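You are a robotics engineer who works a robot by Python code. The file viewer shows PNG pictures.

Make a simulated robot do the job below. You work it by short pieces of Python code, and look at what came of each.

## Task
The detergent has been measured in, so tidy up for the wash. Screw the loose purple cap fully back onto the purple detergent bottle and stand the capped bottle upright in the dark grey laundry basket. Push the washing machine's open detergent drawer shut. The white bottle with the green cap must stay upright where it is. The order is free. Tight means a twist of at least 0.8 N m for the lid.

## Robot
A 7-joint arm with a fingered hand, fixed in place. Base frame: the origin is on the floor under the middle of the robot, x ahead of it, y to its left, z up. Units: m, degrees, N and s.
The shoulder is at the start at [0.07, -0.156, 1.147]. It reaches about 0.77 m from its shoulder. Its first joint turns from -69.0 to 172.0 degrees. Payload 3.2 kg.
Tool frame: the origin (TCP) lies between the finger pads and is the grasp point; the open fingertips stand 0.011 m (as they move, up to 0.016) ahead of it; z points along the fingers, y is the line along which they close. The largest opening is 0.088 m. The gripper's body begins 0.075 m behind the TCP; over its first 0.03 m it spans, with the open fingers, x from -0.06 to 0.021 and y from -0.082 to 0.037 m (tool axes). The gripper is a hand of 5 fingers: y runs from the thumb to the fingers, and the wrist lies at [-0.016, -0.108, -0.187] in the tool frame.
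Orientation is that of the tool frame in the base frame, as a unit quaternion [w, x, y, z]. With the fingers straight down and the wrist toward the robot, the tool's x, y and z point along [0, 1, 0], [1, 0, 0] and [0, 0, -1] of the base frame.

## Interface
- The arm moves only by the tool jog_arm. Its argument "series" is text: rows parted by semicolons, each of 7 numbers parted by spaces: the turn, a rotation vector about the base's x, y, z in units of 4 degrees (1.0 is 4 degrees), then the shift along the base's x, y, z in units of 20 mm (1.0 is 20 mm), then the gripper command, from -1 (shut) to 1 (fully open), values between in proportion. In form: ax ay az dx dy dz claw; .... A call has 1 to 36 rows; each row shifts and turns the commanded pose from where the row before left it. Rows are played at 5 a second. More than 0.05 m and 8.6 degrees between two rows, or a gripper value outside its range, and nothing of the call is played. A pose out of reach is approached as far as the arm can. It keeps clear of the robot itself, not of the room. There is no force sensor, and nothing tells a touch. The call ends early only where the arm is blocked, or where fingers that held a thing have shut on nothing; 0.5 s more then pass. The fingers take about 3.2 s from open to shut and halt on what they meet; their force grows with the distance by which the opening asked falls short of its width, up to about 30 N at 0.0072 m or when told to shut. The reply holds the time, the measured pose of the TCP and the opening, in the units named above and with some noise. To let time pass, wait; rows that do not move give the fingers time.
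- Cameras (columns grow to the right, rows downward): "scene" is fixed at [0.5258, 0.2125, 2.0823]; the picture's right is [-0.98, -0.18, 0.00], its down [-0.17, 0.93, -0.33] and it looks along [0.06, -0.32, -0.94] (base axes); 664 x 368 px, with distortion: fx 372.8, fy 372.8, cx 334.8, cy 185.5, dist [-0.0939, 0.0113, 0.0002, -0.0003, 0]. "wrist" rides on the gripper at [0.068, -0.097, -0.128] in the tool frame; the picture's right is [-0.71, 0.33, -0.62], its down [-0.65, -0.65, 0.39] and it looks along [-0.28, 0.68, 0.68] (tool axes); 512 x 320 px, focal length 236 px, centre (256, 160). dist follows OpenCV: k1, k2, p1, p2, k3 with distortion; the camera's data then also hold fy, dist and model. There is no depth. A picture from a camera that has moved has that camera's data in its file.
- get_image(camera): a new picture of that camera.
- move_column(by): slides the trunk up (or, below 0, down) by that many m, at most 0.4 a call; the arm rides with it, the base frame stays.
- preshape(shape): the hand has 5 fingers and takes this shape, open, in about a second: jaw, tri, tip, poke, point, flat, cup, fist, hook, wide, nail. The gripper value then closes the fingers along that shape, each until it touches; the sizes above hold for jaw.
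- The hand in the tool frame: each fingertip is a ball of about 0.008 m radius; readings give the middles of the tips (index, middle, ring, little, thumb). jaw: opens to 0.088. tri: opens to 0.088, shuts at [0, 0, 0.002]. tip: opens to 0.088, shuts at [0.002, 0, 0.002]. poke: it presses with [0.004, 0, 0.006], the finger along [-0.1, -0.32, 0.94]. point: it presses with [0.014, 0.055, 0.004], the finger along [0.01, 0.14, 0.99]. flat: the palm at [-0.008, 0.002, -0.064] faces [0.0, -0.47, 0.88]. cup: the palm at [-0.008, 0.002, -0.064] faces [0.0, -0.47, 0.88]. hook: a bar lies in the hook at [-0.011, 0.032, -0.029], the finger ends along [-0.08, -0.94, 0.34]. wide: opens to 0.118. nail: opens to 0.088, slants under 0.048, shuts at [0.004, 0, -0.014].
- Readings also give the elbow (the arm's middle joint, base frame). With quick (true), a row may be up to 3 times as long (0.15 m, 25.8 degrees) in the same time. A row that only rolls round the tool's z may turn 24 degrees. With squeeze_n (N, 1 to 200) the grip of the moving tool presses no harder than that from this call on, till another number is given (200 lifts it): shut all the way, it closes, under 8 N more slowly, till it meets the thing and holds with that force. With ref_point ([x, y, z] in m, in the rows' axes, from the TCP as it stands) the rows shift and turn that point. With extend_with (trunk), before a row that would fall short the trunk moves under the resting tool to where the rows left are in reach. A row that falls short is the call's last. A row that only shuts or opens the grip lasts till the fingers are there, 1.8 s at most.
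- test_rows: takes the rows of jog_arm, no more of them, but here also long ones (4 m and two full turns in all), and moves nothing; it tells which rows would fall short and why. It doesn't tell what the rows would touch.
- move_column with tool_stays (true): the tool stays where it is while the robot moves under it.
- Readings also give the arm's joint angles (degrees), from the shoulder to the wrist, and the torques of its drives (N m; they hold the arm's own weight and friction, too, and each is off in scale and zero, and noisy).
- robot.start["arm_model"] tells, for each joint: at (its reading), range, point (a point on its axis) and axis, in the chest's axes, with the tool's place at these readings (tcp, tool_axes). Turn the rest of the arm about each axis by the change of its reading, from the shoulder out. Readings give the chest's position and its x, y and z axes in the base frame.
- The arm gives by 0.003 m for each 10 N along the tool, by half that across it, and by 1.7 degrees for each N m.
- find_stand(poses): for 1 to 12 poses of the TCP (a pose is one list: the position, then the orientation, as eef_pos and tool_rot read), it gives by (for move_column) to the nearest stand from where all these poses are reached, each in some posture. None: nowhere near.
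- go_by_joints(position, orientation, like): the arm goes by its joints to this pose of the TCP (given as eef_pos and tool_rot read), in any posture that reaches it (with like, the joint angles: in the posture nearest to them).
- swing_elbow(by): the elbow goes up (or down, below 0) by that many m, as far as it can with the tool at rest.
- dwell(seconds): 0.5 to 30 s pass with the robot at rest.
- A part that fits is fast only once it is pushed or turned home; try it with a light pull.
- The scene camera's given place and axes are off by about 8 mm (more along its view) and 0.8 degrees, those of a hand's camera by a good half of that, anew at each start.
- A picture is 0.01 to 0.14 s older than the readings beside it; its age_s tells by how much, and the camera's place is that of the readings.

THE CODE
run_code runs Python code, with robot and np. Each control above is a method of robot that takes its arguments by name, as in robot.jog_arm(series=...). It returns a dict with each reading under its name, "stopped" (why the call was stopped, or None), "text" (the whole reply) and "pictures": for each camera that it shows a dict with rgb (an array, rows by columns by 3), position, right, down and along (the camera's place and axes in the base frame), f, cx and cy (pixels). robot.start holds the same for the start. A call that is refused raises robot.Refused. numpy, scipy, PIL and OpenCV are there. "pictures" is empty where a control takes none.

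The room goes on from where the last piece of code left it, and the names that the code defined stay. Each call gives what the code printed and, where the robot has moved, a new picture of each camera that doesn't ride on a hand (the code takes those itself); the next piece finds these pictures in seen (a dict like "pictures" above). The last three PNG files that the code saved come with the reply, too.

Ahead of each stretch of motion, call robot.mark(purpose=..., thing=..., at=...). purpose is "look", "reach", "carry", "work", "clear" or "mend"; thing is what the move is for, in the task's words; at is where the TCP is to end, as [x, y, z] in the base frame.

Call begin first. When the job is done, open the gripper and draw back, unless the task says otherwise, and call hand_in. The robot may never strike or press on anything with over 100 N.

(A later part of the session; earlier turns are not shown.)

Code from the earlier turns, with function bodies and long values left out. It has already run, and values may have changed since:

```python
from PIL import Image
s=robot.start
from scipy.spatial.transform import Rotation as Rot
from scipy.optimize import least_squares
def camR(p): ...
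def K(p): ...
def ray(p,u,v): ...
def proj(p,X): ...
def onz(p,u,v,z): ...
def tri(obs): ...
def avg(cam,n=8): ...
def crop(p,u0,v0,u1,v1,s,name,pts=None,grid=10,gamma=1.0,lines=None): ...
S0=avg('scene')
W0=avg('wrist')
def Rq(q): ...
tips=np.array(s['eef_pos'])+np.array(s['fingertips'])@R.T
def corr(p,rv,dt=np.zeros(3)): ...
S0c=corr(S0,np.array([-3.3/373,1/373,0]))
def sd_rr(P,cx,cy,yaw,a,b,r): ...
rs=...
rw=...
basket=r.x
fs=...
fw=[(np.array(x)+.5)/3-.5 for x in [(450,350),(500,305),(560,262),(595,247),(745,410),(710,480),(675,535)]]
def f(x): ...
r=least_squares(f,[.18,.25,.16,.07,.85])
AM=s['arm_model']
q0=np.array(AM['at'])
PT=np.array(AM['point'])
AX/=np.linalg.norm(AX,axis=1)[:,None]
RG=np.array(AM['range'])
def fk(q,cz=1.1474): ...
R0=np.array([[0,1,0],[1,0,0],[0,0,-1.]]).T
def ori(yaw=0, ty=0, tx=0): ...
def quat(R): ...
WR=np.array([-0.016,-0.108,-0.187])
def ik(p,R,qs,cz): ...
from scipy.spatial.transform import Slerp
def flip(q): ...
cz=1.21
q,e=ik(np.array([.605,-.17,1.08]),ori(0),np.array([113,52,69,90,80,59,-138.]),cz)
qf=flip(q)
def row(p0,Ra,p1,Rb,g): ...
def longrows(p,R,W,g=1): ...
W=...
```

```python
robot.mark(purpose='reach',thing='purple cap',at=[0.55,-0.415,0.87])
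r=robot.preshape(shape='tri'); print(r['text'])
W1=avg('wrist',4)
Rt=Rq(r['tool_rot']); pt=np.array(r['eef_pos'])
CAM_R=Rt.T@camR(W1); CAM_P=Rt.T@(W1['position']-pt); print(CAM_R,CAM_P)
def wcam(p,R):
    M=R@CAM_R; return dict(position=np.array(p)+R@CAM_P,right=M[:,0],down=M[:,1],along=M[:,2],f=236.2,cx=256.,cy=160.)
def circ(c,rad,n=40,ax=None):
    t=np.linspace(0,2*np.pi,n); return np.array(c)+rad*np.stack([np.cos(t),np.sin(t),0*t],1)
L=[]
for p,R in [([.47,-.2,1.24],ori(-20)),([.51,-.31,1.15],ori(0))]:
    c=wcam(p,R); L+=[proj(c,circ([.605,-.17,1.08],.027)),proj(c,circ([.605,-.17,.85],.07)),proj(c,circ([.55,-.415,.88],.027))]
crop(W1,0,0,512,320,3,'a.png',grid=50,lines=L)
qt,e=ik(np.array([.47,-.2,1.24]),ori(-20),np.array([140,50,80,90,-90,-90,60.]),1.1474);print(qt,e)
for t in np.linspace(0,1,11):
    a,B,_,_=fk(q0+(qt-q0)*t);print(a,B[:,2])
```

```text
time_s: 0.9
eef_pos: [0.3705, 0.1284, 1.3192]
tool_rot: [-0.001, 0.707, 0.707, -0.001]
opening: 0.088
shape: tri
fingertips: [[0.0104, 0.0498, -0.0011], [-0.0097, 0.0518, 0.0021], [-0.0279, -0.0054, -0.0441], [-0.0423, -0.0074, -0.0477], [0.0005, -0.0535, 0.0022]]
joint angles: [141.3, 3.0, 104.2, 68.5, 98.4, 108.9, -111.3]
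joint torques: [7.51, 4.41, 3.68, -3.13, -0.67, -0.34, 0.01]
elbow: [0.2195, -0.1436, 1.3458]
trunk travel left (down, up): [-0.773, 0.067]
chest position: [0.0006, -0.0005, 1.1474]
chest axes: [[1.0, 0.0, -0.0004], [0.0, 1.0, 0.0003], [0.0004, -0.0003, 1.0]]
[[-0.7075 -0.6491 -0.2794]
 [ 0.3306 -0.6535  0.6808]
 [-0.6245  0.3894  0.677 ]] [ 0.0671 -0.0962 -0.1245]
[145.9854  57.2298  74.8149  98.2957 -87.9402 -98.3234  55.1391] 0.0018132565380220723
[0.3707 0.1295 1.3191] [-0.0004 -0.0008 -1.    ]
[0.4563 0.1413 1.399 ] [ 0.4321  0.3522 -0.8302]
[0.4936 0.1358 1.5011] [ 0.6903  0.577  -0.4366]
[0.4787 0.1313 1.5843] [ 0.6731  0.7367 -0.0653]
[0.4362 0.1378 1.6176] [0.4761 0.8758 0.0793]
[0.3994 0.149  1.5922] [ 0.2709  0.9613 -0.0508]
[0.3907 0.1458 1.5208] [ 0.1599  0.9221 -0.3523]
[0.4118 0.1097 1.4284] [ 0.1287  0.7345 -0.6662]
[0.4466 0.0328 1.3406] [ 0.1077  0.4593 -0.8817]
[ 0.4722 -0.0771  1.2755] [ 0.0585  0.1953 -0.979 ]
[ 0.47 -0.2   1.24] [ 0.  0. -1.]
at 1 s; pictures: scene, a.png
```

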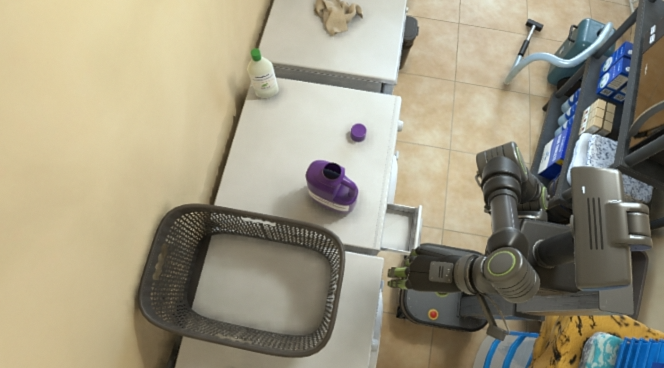

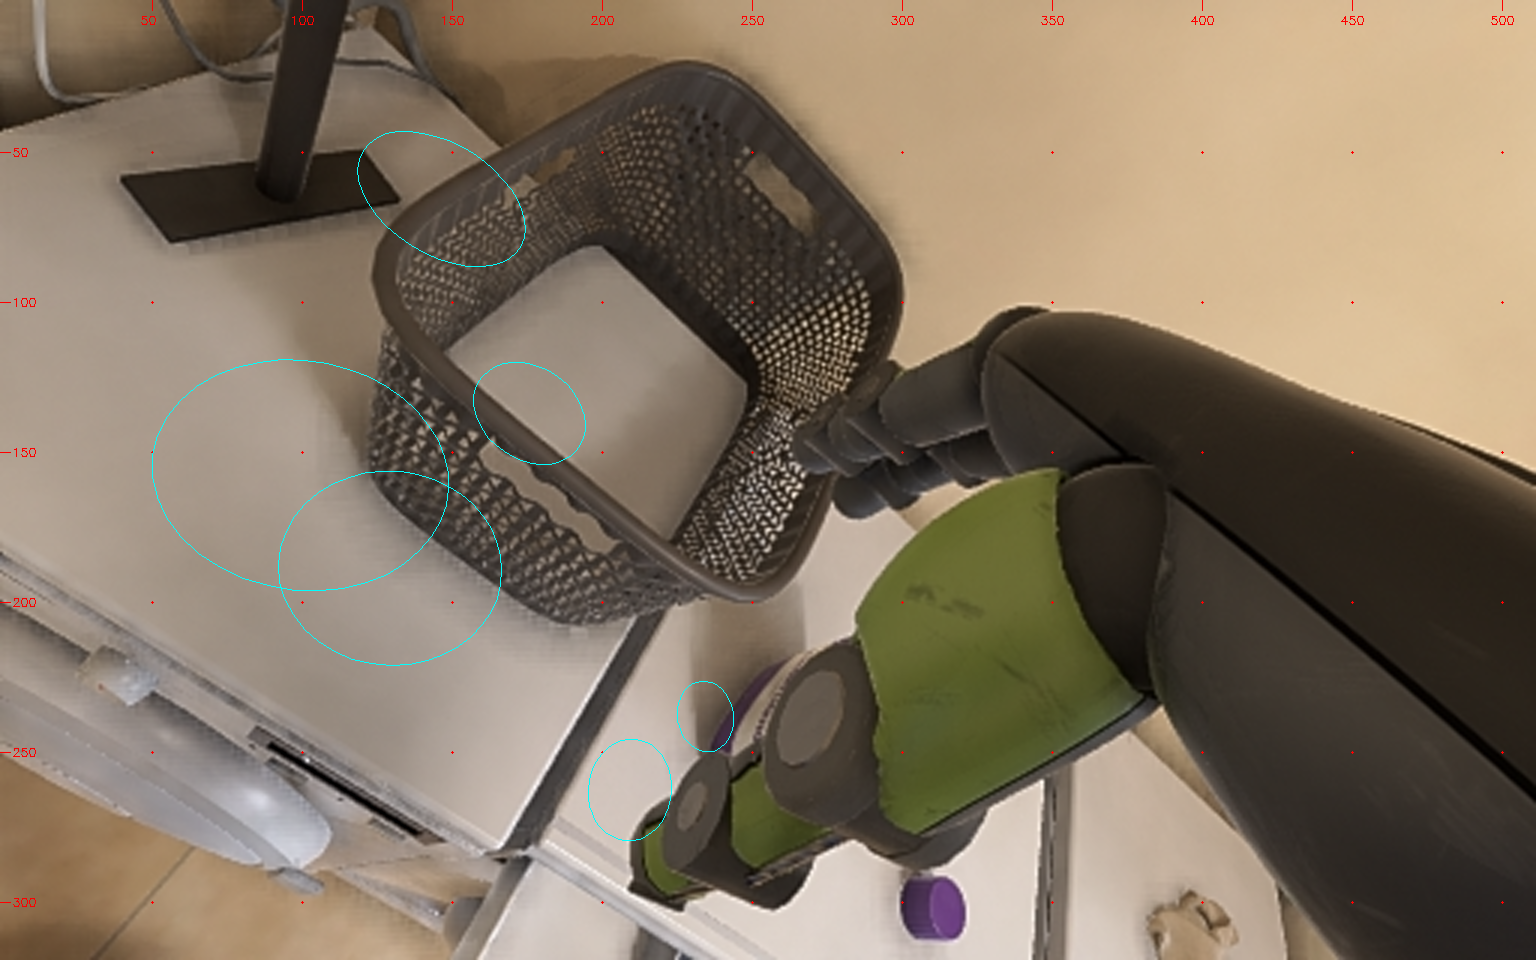

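```python
from scipy.interpolate import PchipInterpolator, CubicSpline
from scipy.spatial.transform import RotationSpline
cmd=dict(p=np.array([0.3705,0.1284,1.3191]),R=Rq(s['tool_rot']),g=1.0)
def plan(W,g=None,vs=0.04,ws=7.0,ease=True,nmin=1,start=None):
    st=start or cmd
    P=np.array([st['p']]+[w[0] for w in W],float); Rs=Rot.from_matrix([st['R']]+[w[1] for w in W])
    seg=[max(np.linalg.norm(P[i+1]-P[i])/vs,np.degrees((Rs[i+1]*Rs[i].inv()).magnitude())/ws,1e-3) for i in range(len(W))]
    T=np.r_[0,np.cumsum(seg)]; fp=PchipInterpolator(T,P); fr=Slerp(T,Rs)
    n=max(nmin,int(np.ceil(T[-1])))
    while True:
        w=np.ones(n)
        if ease and n>=3:
            w[0]=w[-1]=0.45
            if n>=6: w[0]=w[-1]=0.35; w[1]=w[-2]=0.72
        t=np.r_[0,np.cumsum(w)]/w.sum()*T[-1]; t=np.clip(t,0,T[-1])
        pp=fp(t); rr=fr(t)
        if np.linalg.norm(np.diff(pp,axis=0),axis=1).max()<=min(vs*1.12,0.049) and np.degrees((rr[1:]*rr[:-1].inv()).magnitude()).max()<=ws*1.12: break
        n+=1
    g1=st['g'] if g is None else g
    gs=st['g']+(g1-st['g'])*t/T[-1]; M=rr.as_matrix()
    return [row(pp[i],M[i],pp[i+1],M[i+1],gs[i+1]) for i in range(n)],g1
def show(r):
    p=np.array(r['eef_pos']);R=Rq(r['tool_rot'])
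    print('t',r['time_s'],'stopped',r['stopped'],'pos',p,'err mm',(p-cmd['p'])*1000,'rot err',np.degrees(Rot.from_matrix(R@cmd['R'].T).as_rotvec()).round(2),'open',r['opening'])
    print('  q',r['joint angles'],'tau',r['joint torques'],'chest',r['chest position'])
def go(W,g=None,vs=0.04,ws=7.0,ease=True,nmin=1,**kw):
    rows,g1=plan(W,g,vs,ws,ease,nmin)
    r=robot.jog_arm(series='; '.join(rows),**kw)
    cmd.update(p=np.array(W[-1][0],float),R=W[-1][1],g=g1); show(r); return r
views={}
def snap(name,r,n=6):
    views[name]=dict(S=avg('scene',n),W=avg('wrist',n),r={k:v for k,v in r.items() if k!='pictures'}); return views[name]
views['0']=dict(S=S0,W=W0,r=s)
r=go([([.48,-.24,1.21],ori(-20))]); print(r['text'])
v=snap('1',r)
crop(v['W'],0,0,512,320,3,'a.png',grid=50)
crop(v['W'],70,80,250,270,6,'b.png',grid=10)
```

```text
t 4.3 stopped None pos [ 0.4807 -0.236   1.2099] err mm [ 0.7  4.  -0.1] rot err [ 0.07 -0.09  0.05] open 0.088
  q [140.4, 64.3, 77.1, 100.8, 86.8, 96.3, -128.5] tau [8.08, -4.86, 5.92, -1.62, -0.54, -0.49, 0.04] chest [0.001, -0.0016, 1.1477]
time_s: 4.3
eef_pos: [0.4807, -0.236, 1.2099]
tool_rot: [0.0, 0.819, 0.574, 0.001]
opening: 0.088
shape: tri
fingertips: [[0.0104, 0.0498, -0.0011], [-0.0097, 0.0518, 0.0021], [-0.0281, -0.0041, -0.0467], [-0.0417, -0.0073, -0.0519], [0.0005, -0.0535, 0.0022]]
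joint angles: [140.4, 64.3, 77.1, 100.8, 86.8, 96.3, -128.5]
joint torques: [8.08, -4.86, 5.92, -1.62, -0.54, -0.49, 0.04]
elbow: [0.1601, -0.3681, 1.2423]
joints allow a turn about the tool's z of: [100.0, -40.0]
trunk travel left (down, up): [-0.773, 0.067]
chest position: [0.001, -0.0016, 1.1477]
chest axes: [[1.0, 0.0, -0.0005], [0.0, 1.0, 0.0014], [0.0005, -0.0014, 1.0]]
at 4 s; pictures: scene, a.png, b.png
```

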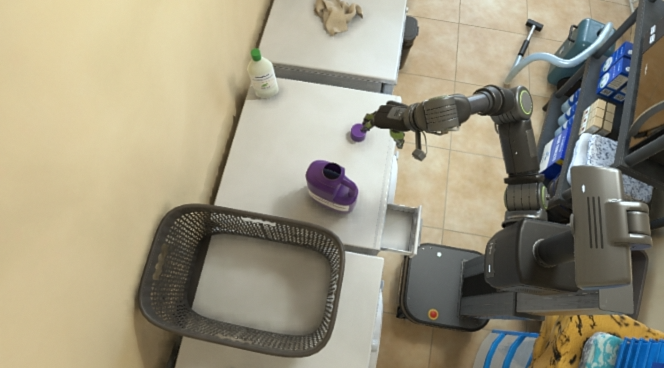

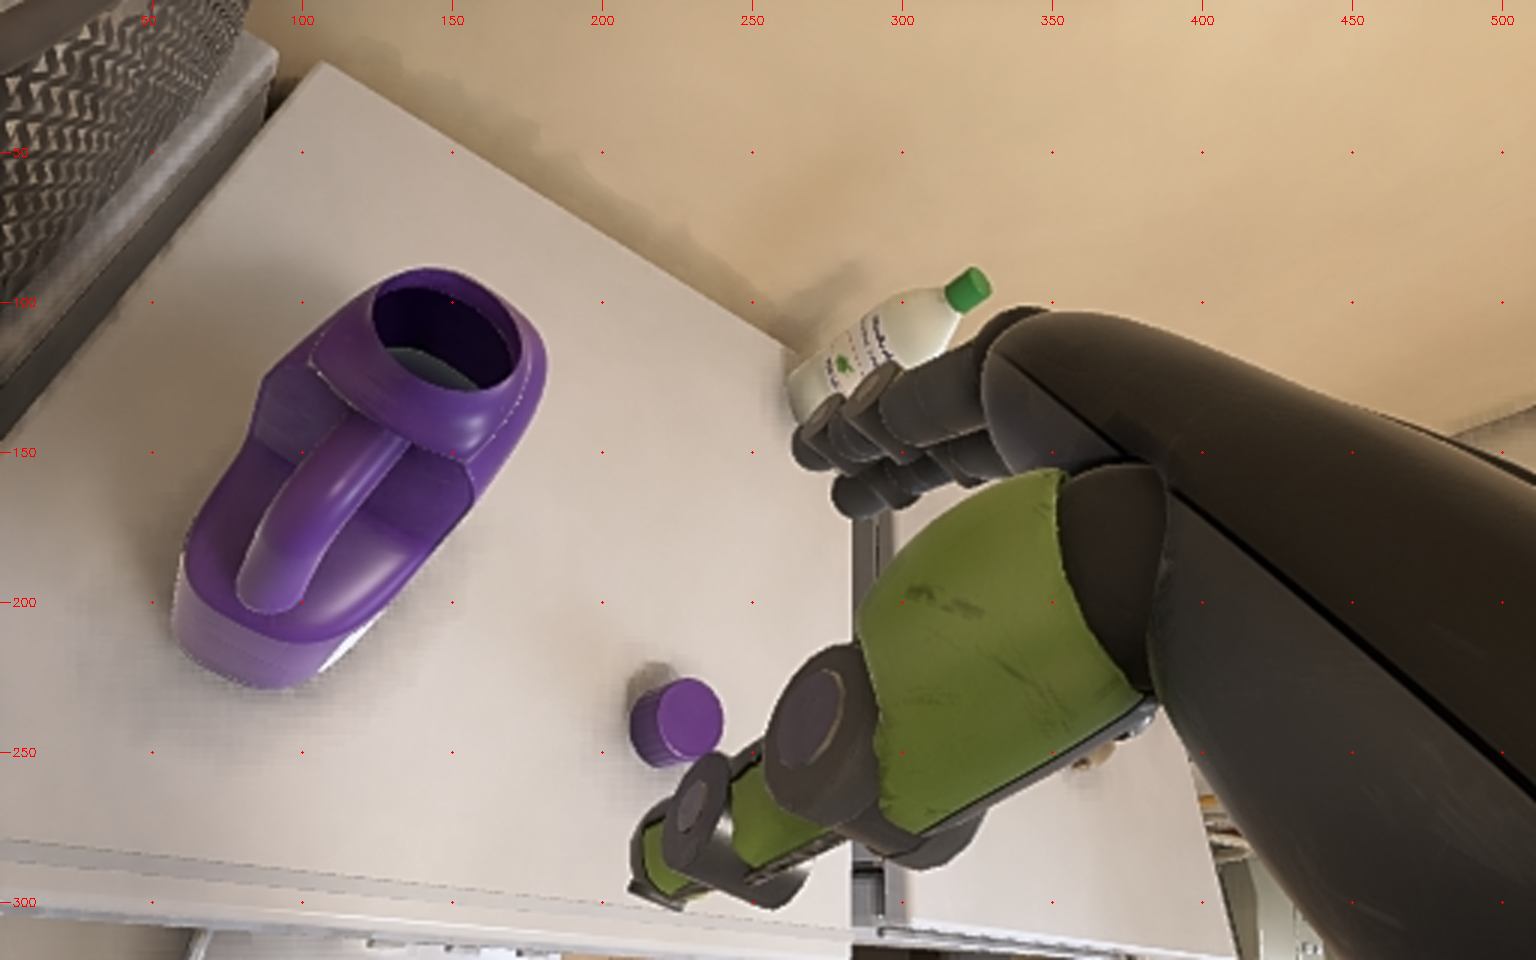

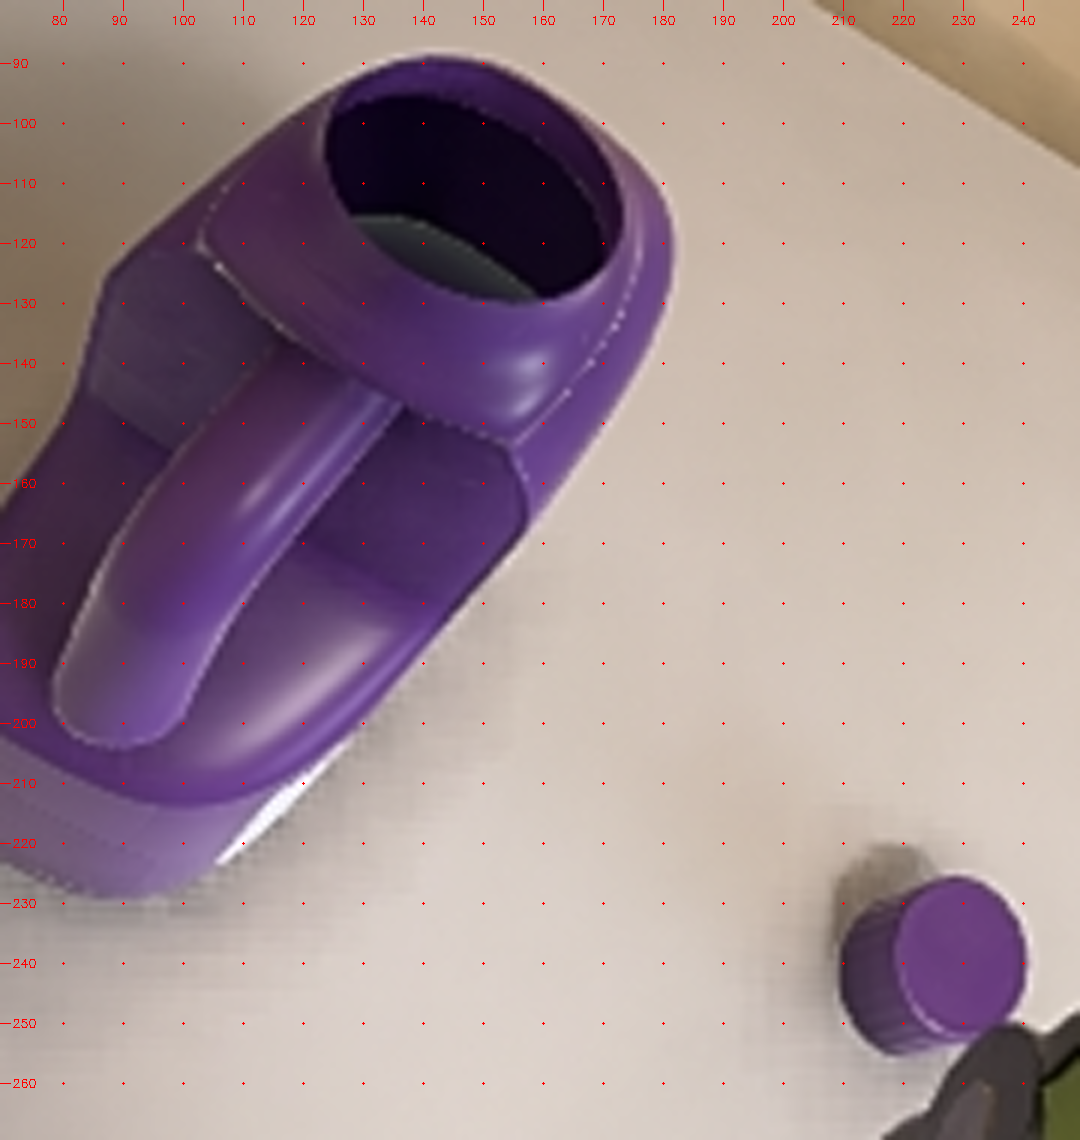

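```python
def montage(items,name,s=8,cols=3,h=20,gamma=0.8):
    ims=[]
    for p,u,v,pts in items:
        H,Wd=p['rgb'].shape[:2];u0=int(np.clip(u-h,0,Wd-2*h));v0=int(np.clip(v-h,0,H-2*h))
        crop(p,u0,v0,u0+2*h,v0+2*h,s,'/tmp/t.jpg',pts=pts,gamma=gamma); ims.append(np.array(Image.open('/tmp/t.jpg')))
    while len(ims)%cols: ims.append(ims[0]*0)
    Image.fromarray(np.vstack([np.hstack(ims[i:i+cols]) for i in range(0,len(ims),cols)])).save(name)
W1=v['W'];S1=v['S']
def tipsw(r): return np.array(r['eef_pos'])+np.array(r['fingertips'])@Rq(r['tool_rot']).T
rr=robot.get_image(camera='wrist'); print(rr['text'])
montage([(W1,107,20,None),(W1,92,17,None),(W1,325,95,None),(W1,283,300,None),(S0,214,200,None),(S0,256,53,None),(S0,398,92,None),(W1,277,156,proj(W1,tipsw(r)))],'a.png',s=10,cols=4)
crop(S1,345,95,440,170,11,'b.png',pts=proj(S1,np.vstack([tipsw(r),W1['position']])),gamma=.7)
crop(S1,370,190,435,265,11,'c.png',gamma=2)
```

```text
taken
at 4 s; pictures: a.png, b.png, c.png
```

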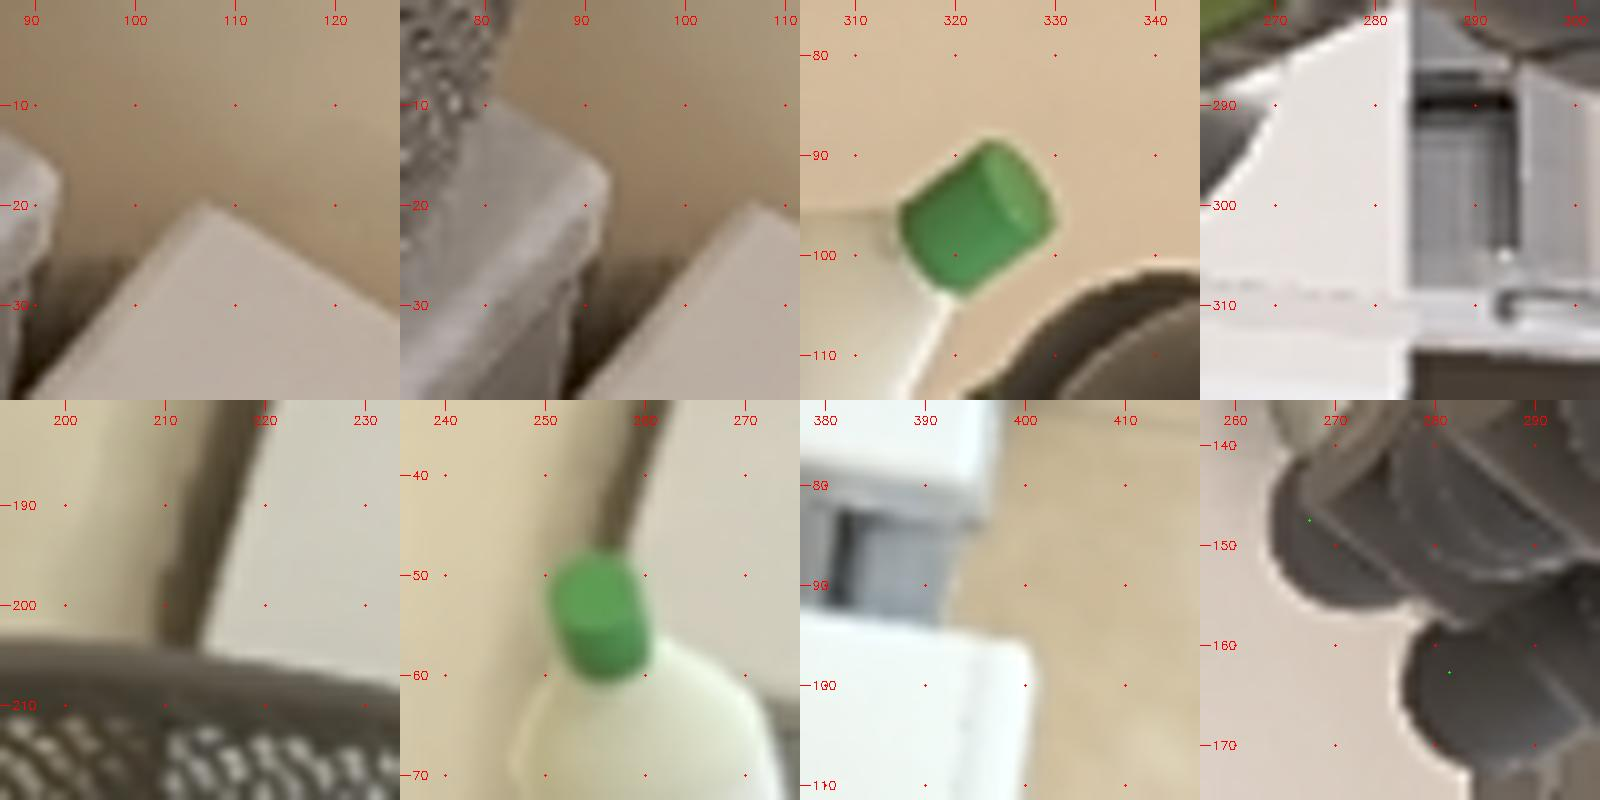

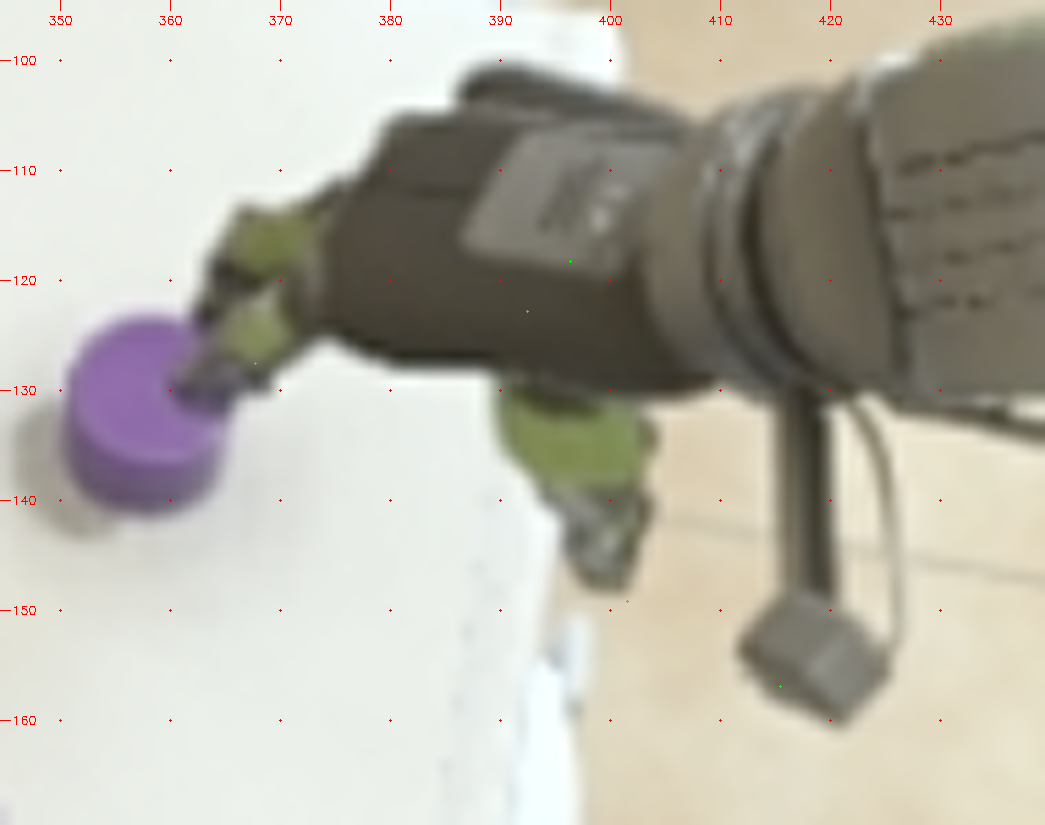

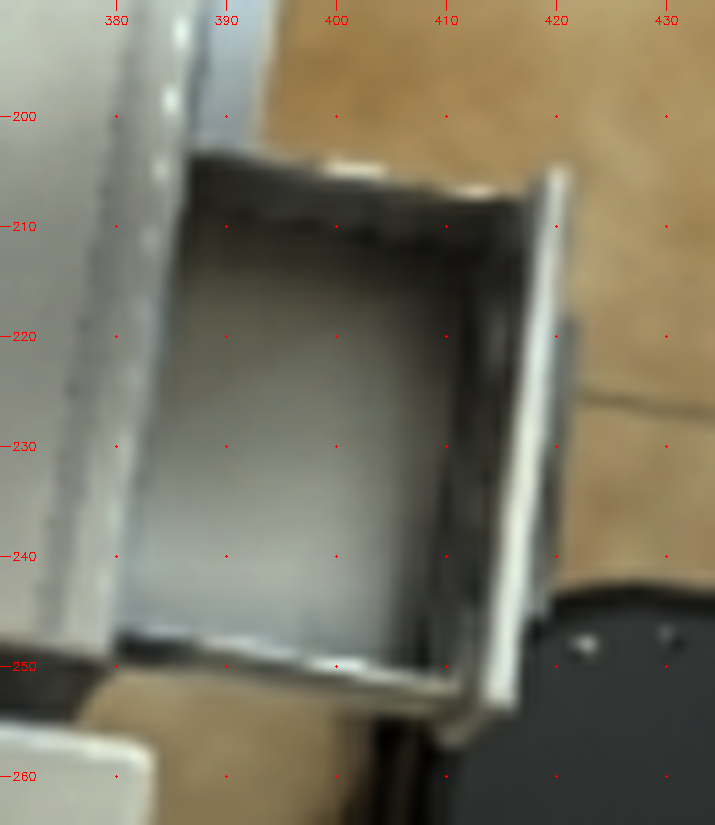

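```python
PTS={'green':[('0','S',255.1,51.6),('1','W',326.3,93.3)]}
CEN={'cap':[('0','S',358.2,129.7),('0','W',315.3,302.4)],'neck':[('0','S',331.6,170.5)]}
CIR={'cap':[('1','W',[(218.7,238),(221,230),(229,225.6),(236.5,229),(240.5,239),(238.5,247),(229,252.2),(222,248)])],
     'neck':[('1','W',[(123.3,103),(126,95.5),(133,90.5),(142,88.7),(152,90.3),(162,95.5),(170,104),(173.5,115),(170,124.5),(160,129.5),(150,129),(140,125.3),(131,118.5),(125.5,111)]),('0','S',[(322.4,170.5),(340.8,170.5),(331.6,162),(331.6,179)])],
     'capb':[('1','W',[(209.5,242),(211.5,234),(212,251),(218,255)]),('0','W',[(299.9,302)]),('0','S',[(357.7,141.5)])]}
LIN={'back':[('0','S',213.5,204),('0','S',220.5,180),('1','W',107,19.5),('1','W',126,31.5),('1','W',205,79.5),('1','W',249,107.5)],
     'seam':[('0','S',374,246),('0','S',380,199),('0','S',394,104),('0','W',186.5,272.5),('0','W',207,286.5),('1','W',264,307.7),('1','W',0,280.3)],
     'left':[('0','S',345,244),('0','S',378,249),('0','W',222,203),('0','W',182.5,276),('1','W',90,38),('1','W',0,147)],
     'right':[('0','S',378,92.5),('0','S',392,94.3),('0','S',280,78.3),('1','W',283.2,290),('1','W',283.5,180)]}
TIPS=[('1','W',0,271.5,148,1.2),('1','W',1,284.5,164.5,1.2),('1','S',4,399.5,145,1.2),('1','S',0,364,128.5,1.2),('0','S',0,392,282.5,1.5),('0','S',1,392,272.5,1.5)]
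def getcam(x,vn,c):
    o=0 if c=='S' else 6
    return corr(views[vn][c],x[o:o+3],x[o+3:o+6])
def cres(cam,pts,c,rad):
    C=proj(cam,circ(c,rad,181)); out=[]
    for p in pts:
        i=np.argmin(((C[:-1]-p)**2).sum(1)); t=C[i+1]-C[i-1 if i else -2]; n=np.array([t[1],-t[0]])/np.linalg.norm(t); out.append((np.array(p)-C[i])@n)
    return np.array(out)
def BA(x):
    res=[x[0:3]/np.radians(.6),x[3:6]/[.006,.006,.012],x[6:9]/np.radians(.35),x[9:12]/[.003,.003,.006]]
    green=x[12:15];cap=x[15:18];rc=x[18];neck=x[19:22];rn=x[22];zt=x[23];yaw=x[24];L=dict(zip(['back','seam','left','right'],x[25:29]))
    cams={(vn,c):getcam(x,vn,c) for vn in views for c in 'SW'}
    for vn,c,u,v in PTS['green']: res.append((proj(cams[vn,c],green)[0]-[u,v])/.5)
    for k,X in (('cap',cap),('neck',neck)):
        for vn,c,u,v in CEN[k]: res.append((proj(cams[vn,c],X)[0]-[u,v])/.4)
    for k,X,rad in (('cap',cap,rc),('neck',neck,rn),('capb',[cap[0],cap[1],zt],rc)):
        for vn,c,pts in CIR[k]: res.append(cres(cams[vn,c],pts,X,rad)/.7)
    for k in LIN:
        n=np.array([np.cos(yaw),np.sin(yaw),0]) if k in('back','seam') else np.array([-np.sin(yaw),np.cos(yaw),0])
        for vn,c,u,v in LIN[k]: res.append([(onz(cams[vn,c],u,v,zt)@n-L[k])/.003])
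    for vn,c,i,u,v,sg in TIPS: res.append((proj(cams[vn,c],tipsw(views[vn]['r'])[i])[0]-[u,v])/sg)
    return np.concatenate(res)
x0=np.r_[np.zeros(12),.93,-.55,1.07,.55,-.415,.885,.027,.605,-.17,1.08,.027,.85,0,1.0,.43,-.01,-.61]
def solve(x0):
    o=least_squares(BA,x0,x_scale=0.01); X=o.x; sd=np.sqrt(np.diag(np.linalg.inv(o.jac.T@o.jac)))
    print('chi',np.std(o.fun),'max',abs(o.fun).max());print('S',np.degrees(X[:3]),X[3:6],'W',np.degrees(X[6:9]),X[9:12])
    print('cap',X[15:19],sd[15:19]);print('neck',X[19:23],sd[19:23]);print('top',X[23:],sd[23]); return X
X=solve(x0)
```

```text
chi 0.41340562084620497 max 1.5993304344794397
S [-0.2909  0.3504  0.1665] [-0.0003  0.0041  0.0065] W [ 0.5598 -0.2438  0.1994] [-0.0017  0.0006  0.0063]
cap [ 0.5479 -0.4065  0.8939  0.0272] [0.0023 0.0028 0.0044 0.0006]
neck [ 0.5971 -0.1561  1.1061  0.026 ] [0.0021 0.0017 0.0025 0.0003]
top [ 0.8545  0.0062  0.9907  0.4308 -0.009  -0.6019] 0.004424014991606681
at 4 s; pictures: none, as the robot has not moved
```

```python
robot.mark(purpose='reach',thing='purple cap',at=[0.548,-0.407,0.877])
r=go([([.535,-.385,1.04],ori(-24)),([.548,-.408,.93],ori(-25))])
v=snap('2',r)
c=getcam(X,'2','W')
crop(v['W'],150,120,320,310,6,'a.png',lines=[proj(c,circ(X[15:18],X[18])),proj(c,circ([X[15],X[16],X[23]],X[18]))])
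crop(v['W'],0,0,512,320,3,'b.png',grid=50)
c=getcam(X,'2','S')
crop(v['S'],325,85,415,165,11,'c.png',pts=proj(c,tipsw(r)),gamma=.7)
```

```text
t 7.0 stopped None pos [ 0.5476 -0.4066  0.9294] err mm [-0.4  1.4 -0.6] rot err [-0.25 -0.03  0.09] open 0.088
  q [116.2, 78.0, 54.5, 89.3, 69.6, 51.3, -134.8] tau [8.44, -4.63, 7.11, -0.78, -0.36, -0.67, 0.05] chest [0.0013, -0.0031, 1.1466]
at 7 s; pictures: scene, a.png, b.png, c.png
```

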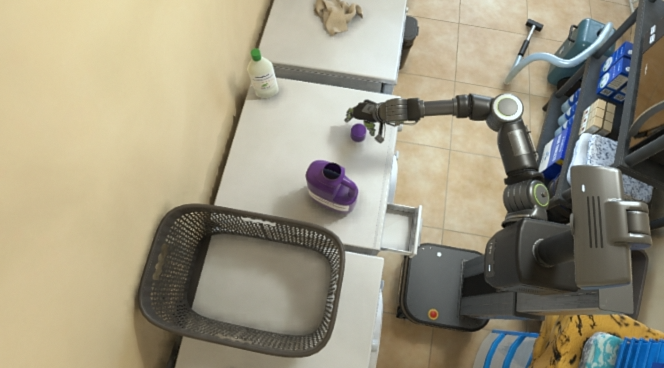

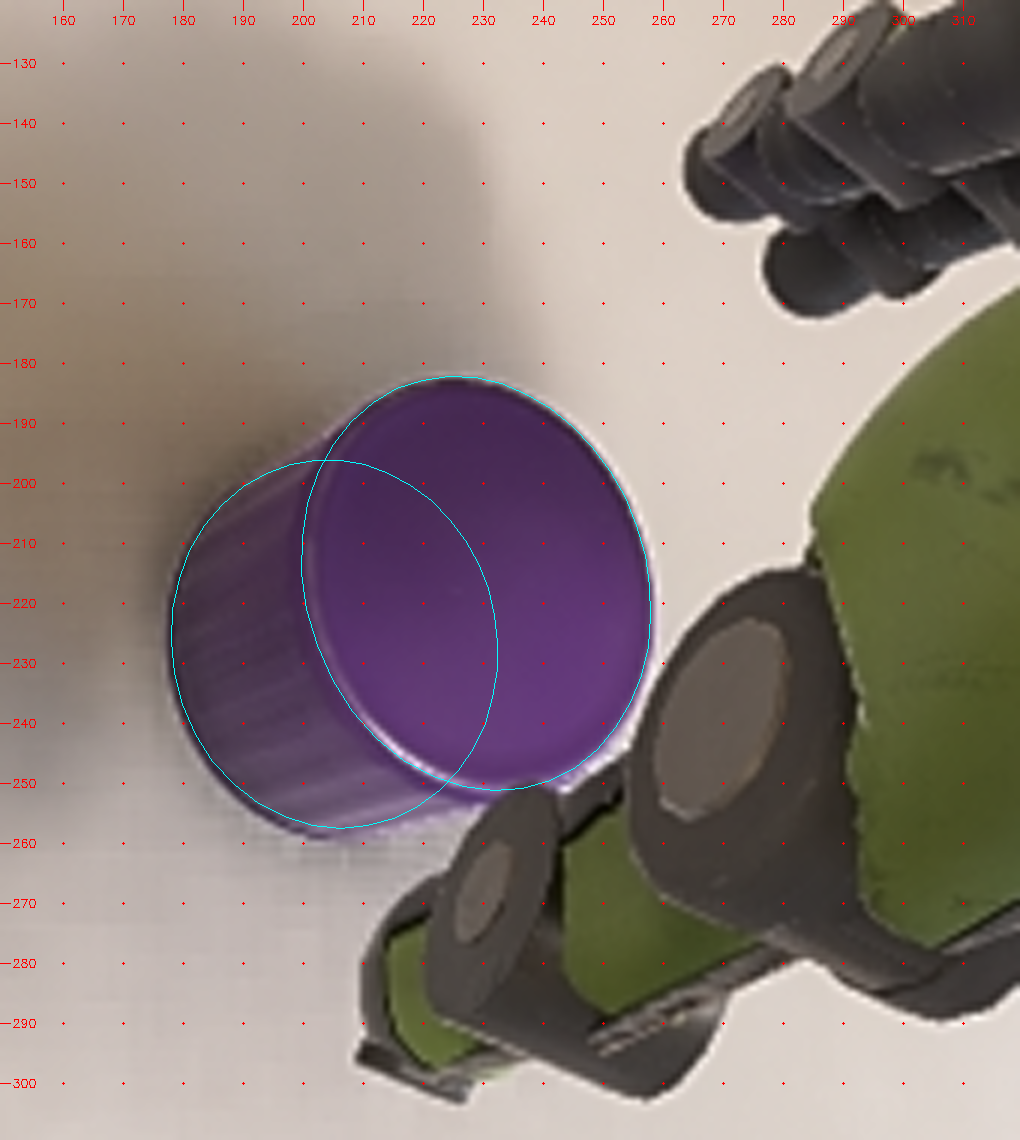

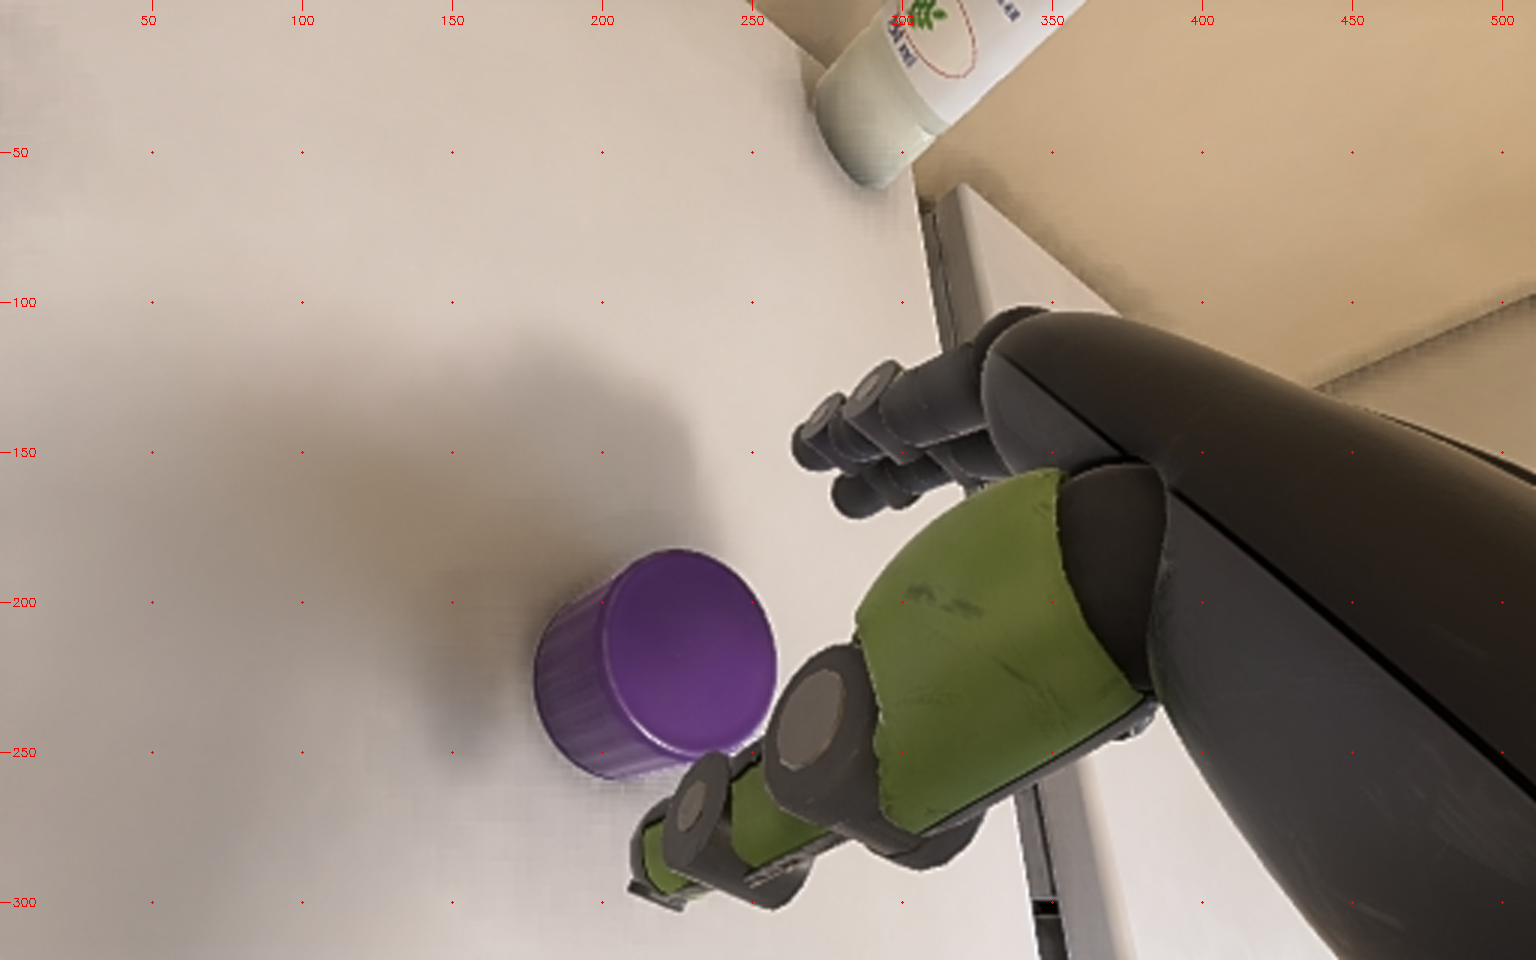

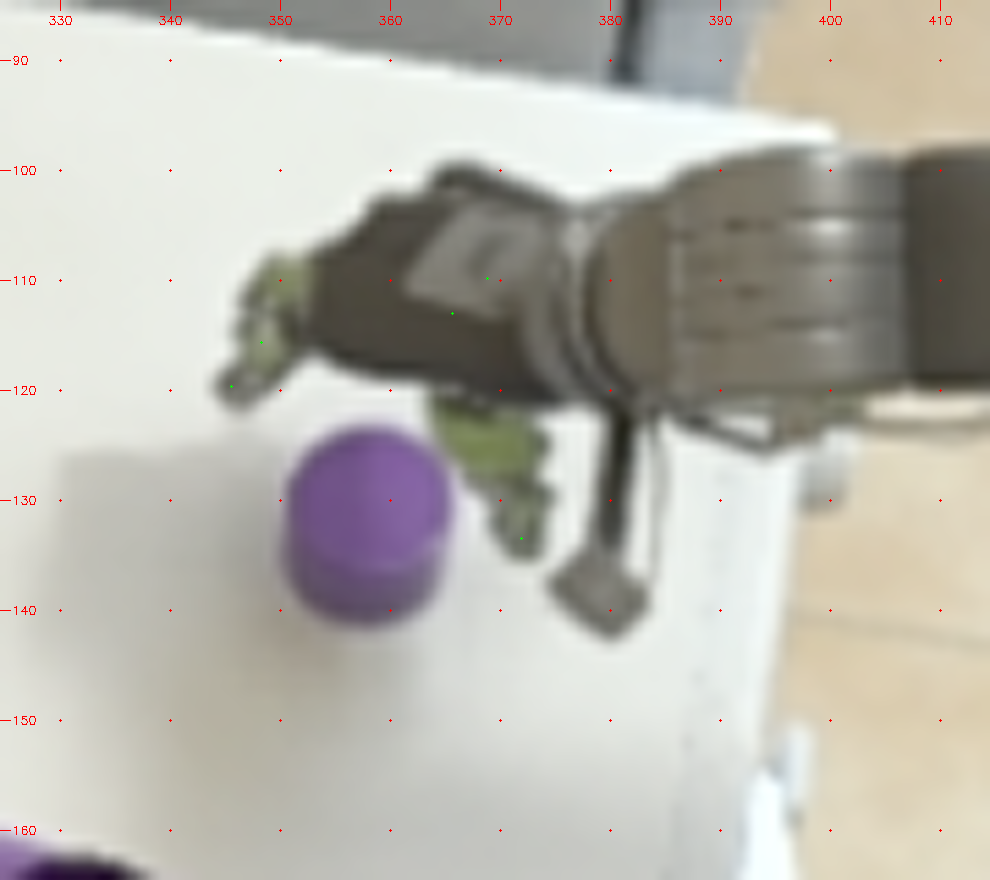

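```python
CIR['cap'].append(('2','W',[(225,182),(240,186),(251,198),(258,221),(253,240),(211,187)]))
CIR['capb'].append(('2','W',[(177.5,225),(181,208),(182,243),(192,254.5),(204,258.5)]))
LIN['right']+=[('2','W',303,57),('2','W',312,114),('2','W',344.5,318),('2','W',338,266)]
TIPS+=[('2','S',0,346.3,119.6,.6),('2','S',4,372,133.2,.6)]
X=solve(X)
def grip(g,n=2,**kw):
    r=robot.jog_arm(series='; '.join(['0 0 0 0 0 0 %.3f'%g]*n),**kw); cmd['g']=g; show(r); return r
r=go([([X[15],X[16]-.0005,X[17]-.015],ori(-25))],g=0.72,vs=0.02)
r=grip(-1,1,squeeze_n=200)
print(r['text'])
v=snap('3',r)
c=getcam(X,'3','W')
crop(v['W'],170,110,340,300,6,'a.png',lines=[proj(c,circ(X[15:18],X[18])),proj(c,circ([X[15],X[16],X[23]],X[18]))],pts=proj(c,tipsw(r)))
```

```text
chi 0.46508173620510146 max 1.5235919422076856
S [-0.3437  0.2729  0.1581] [0.0005 0.0032 0.0057] W [ 0.5333 -0.2822  0.2274] [-0.0016  0.0004  0.0072]
cap [ 0.5486 -0.4073  0.8925  0.0277] [0.0013 0.0017 0.0025 0.0004]
neck [ 0.5979 -0.1564  1.1053  0.026 ] [0.0015 0.0013 0.0021 0.0003]
top [ 0.8525  0.0066  0.9927  0.4314 -0.0093 -0.6027] 0.0025893367218638094
t 8.4 stopped None pos [ 0.5484 -0.406   0.8781] err mm [-0.2014  1.7658  0.587 ] rot err [-0.25 -0.03  0.09] open 0.0686
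  q [107.0, 75.8, 55.3, 87.0, 66.0, 43.9, -129.8] tau [9.52, -2.94, 6.76, -0.45, -0.37, -0.53, 0.04] chest [0.0015, -0.003, 1.1463]
t 10.5 stopped None pos [ 0.5484 -0.4056  0.8785] err mm [-0.2014  2.1658  0.987 ] rot err [-0.25 -0.03  0.09] open 0.0415
  q [107.0, 75.8, 55.3, 87.0, 66.0, 43.9, -129.8] tau [8.93, -2.74, 6.77, -0.77, -0.36, -0.48, -0.02] chest [0.0014, -0.0029, 1.1463]
time_s: 10.5
eef_pos: [0.5484, -0.4056, 0.8785]
tool_rot: [0.002, 0.843, 0.538, -0.001]
opening: 0.0415
shape: tri
fingertips: [[0.0093, 0.0258, 0.0036], [-0.01, 0.0294, 0.0038], [-0.0275, -0.0042, -0.0522], [-0.0409, -0.0048, -0.056], [-0.002, -0.037, 0.0023]]
joint angles: [107.0, 75.8, 55.3, 87.0, 66.0, 43.9, -129.8]
joint torques: [8.93, -2.74, 6.77, -0.77, -0.36, -0.48, -0.02]
elbow: [0.1548, -0.3903, 1.1578]
joints allow a turn about the tool's z of: [90.0, -20.0]
trunk travel left (down, up): [-0.773, 0.067]
chest position: [0.0014, -0.0029, 1.1463]
chest axes: [[1.0, 0.0, -0.0006], [0.0, 1.0, 0.0018], [0.0006, -0.0018, 1.0]]
at 10 s; pictures: scene, a.png
```

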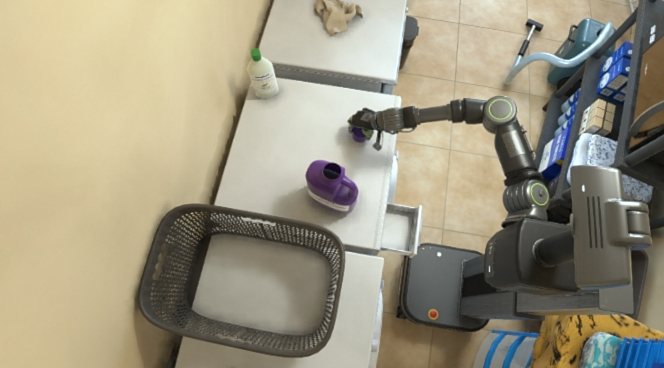

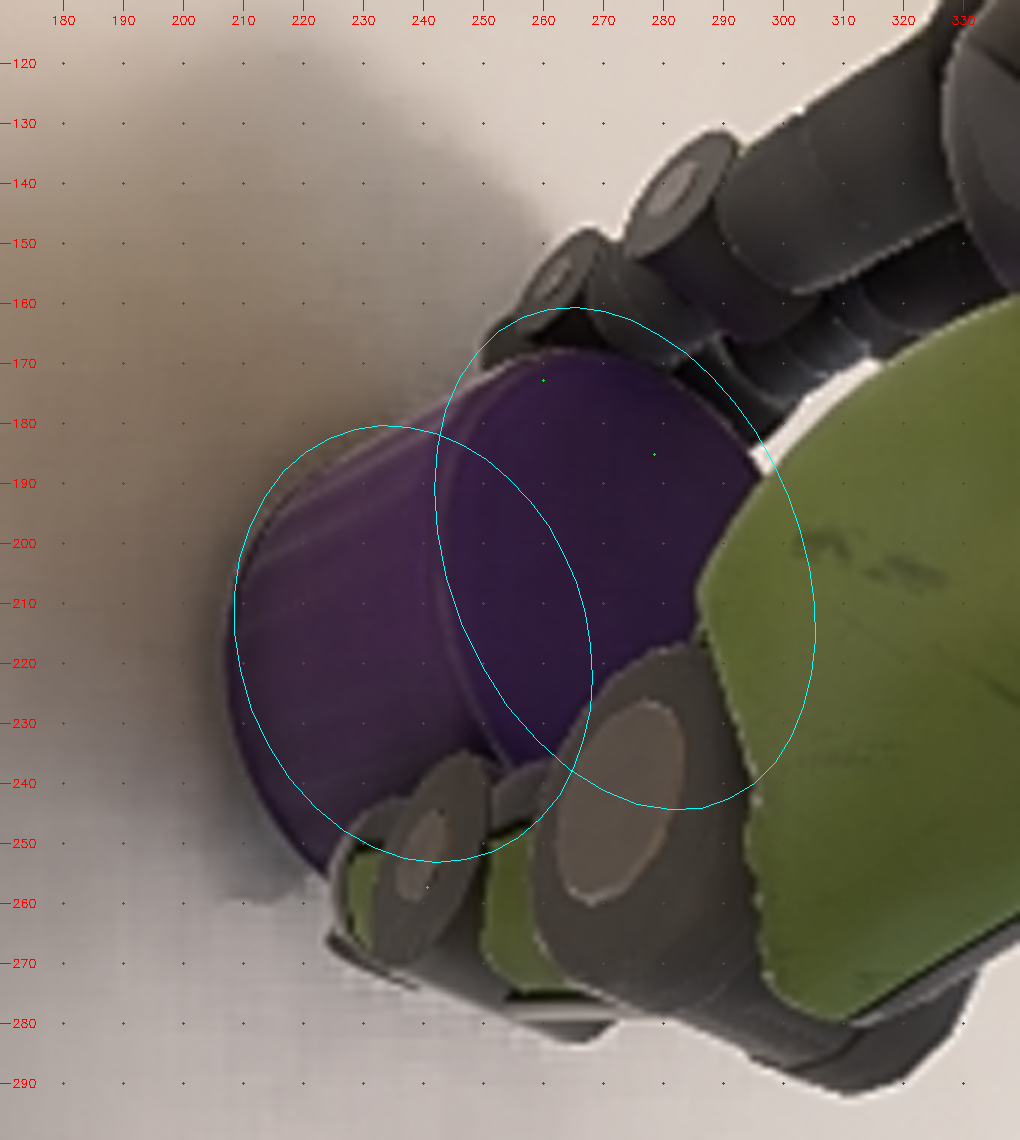

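```python
robot.mark(purpose='carry',thing='purple cap',at=[0.60,-0.156,1.13])
r=robot.move_column(by=0.066); cmd['p']=cmd['p']+[0,0,.066]; show(r); print(r['text'])
v=snap('4',r)
c=getcam(X,'4','W')
crop(v['W'],190,150,310,280,9,'a.png',gamma=.7)
crop(v['S'],325,80,405,150,11,'b.png',gamma=.7,pts=proj(getcam(X,'4','S'),tipsw(r)))
```

```text
t 11.9 stopped None pos [ 0.5499 -0.406   0.9424] err mm [ 1.2986  1.7658 -1.113 ] rot err [-0.16  0.04  0.09] open 0.0395
  q [107.9, 75.7, 54.1, 87.0, 66.1, 43.7, -129.6] tau [9.56, -2.38, 7.22, -0.54, -0.38, -0.44, -0.04] chest [0.0016, -0.002, 1.2122]
time_s: 11.9
eef_pos: [0.5499, -0.406, 0.9424]
tool_rot: [0.001, 0.843, 0.538, -0.001]
opening: 0.0395
shape: tri
fingertips: [[0.0082, 0.0261, 0.0023], [-0.0097, 0.0278, 0.0046], [-0.0287, -0.0026, -0.055], [-0.0418, -0.0056, -0.0596], [-0.0006, -0.0378, 0.0028]]
joint angles: [107.9, 75.7, 54.1, 87.0, 66.1, 43.7, -129.6]
joint torques: [9.56, -2.38, 7.22, -0.54, -0.38, -0.44, -0.04]
elbow: [0.1548, -0.3918, 1.2224]
trunk travel left (down, up): [-0.839, 0.001]
chest position: [0.0016, -0.002, 1.2122]
chest axes: [[1.0, 0.0, -0.0007], [0.0, 1.0, 0.0019], [0.0007, -0.0019, 1.0]]
at 12 s; pictures: scene, a.png, b.png
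```

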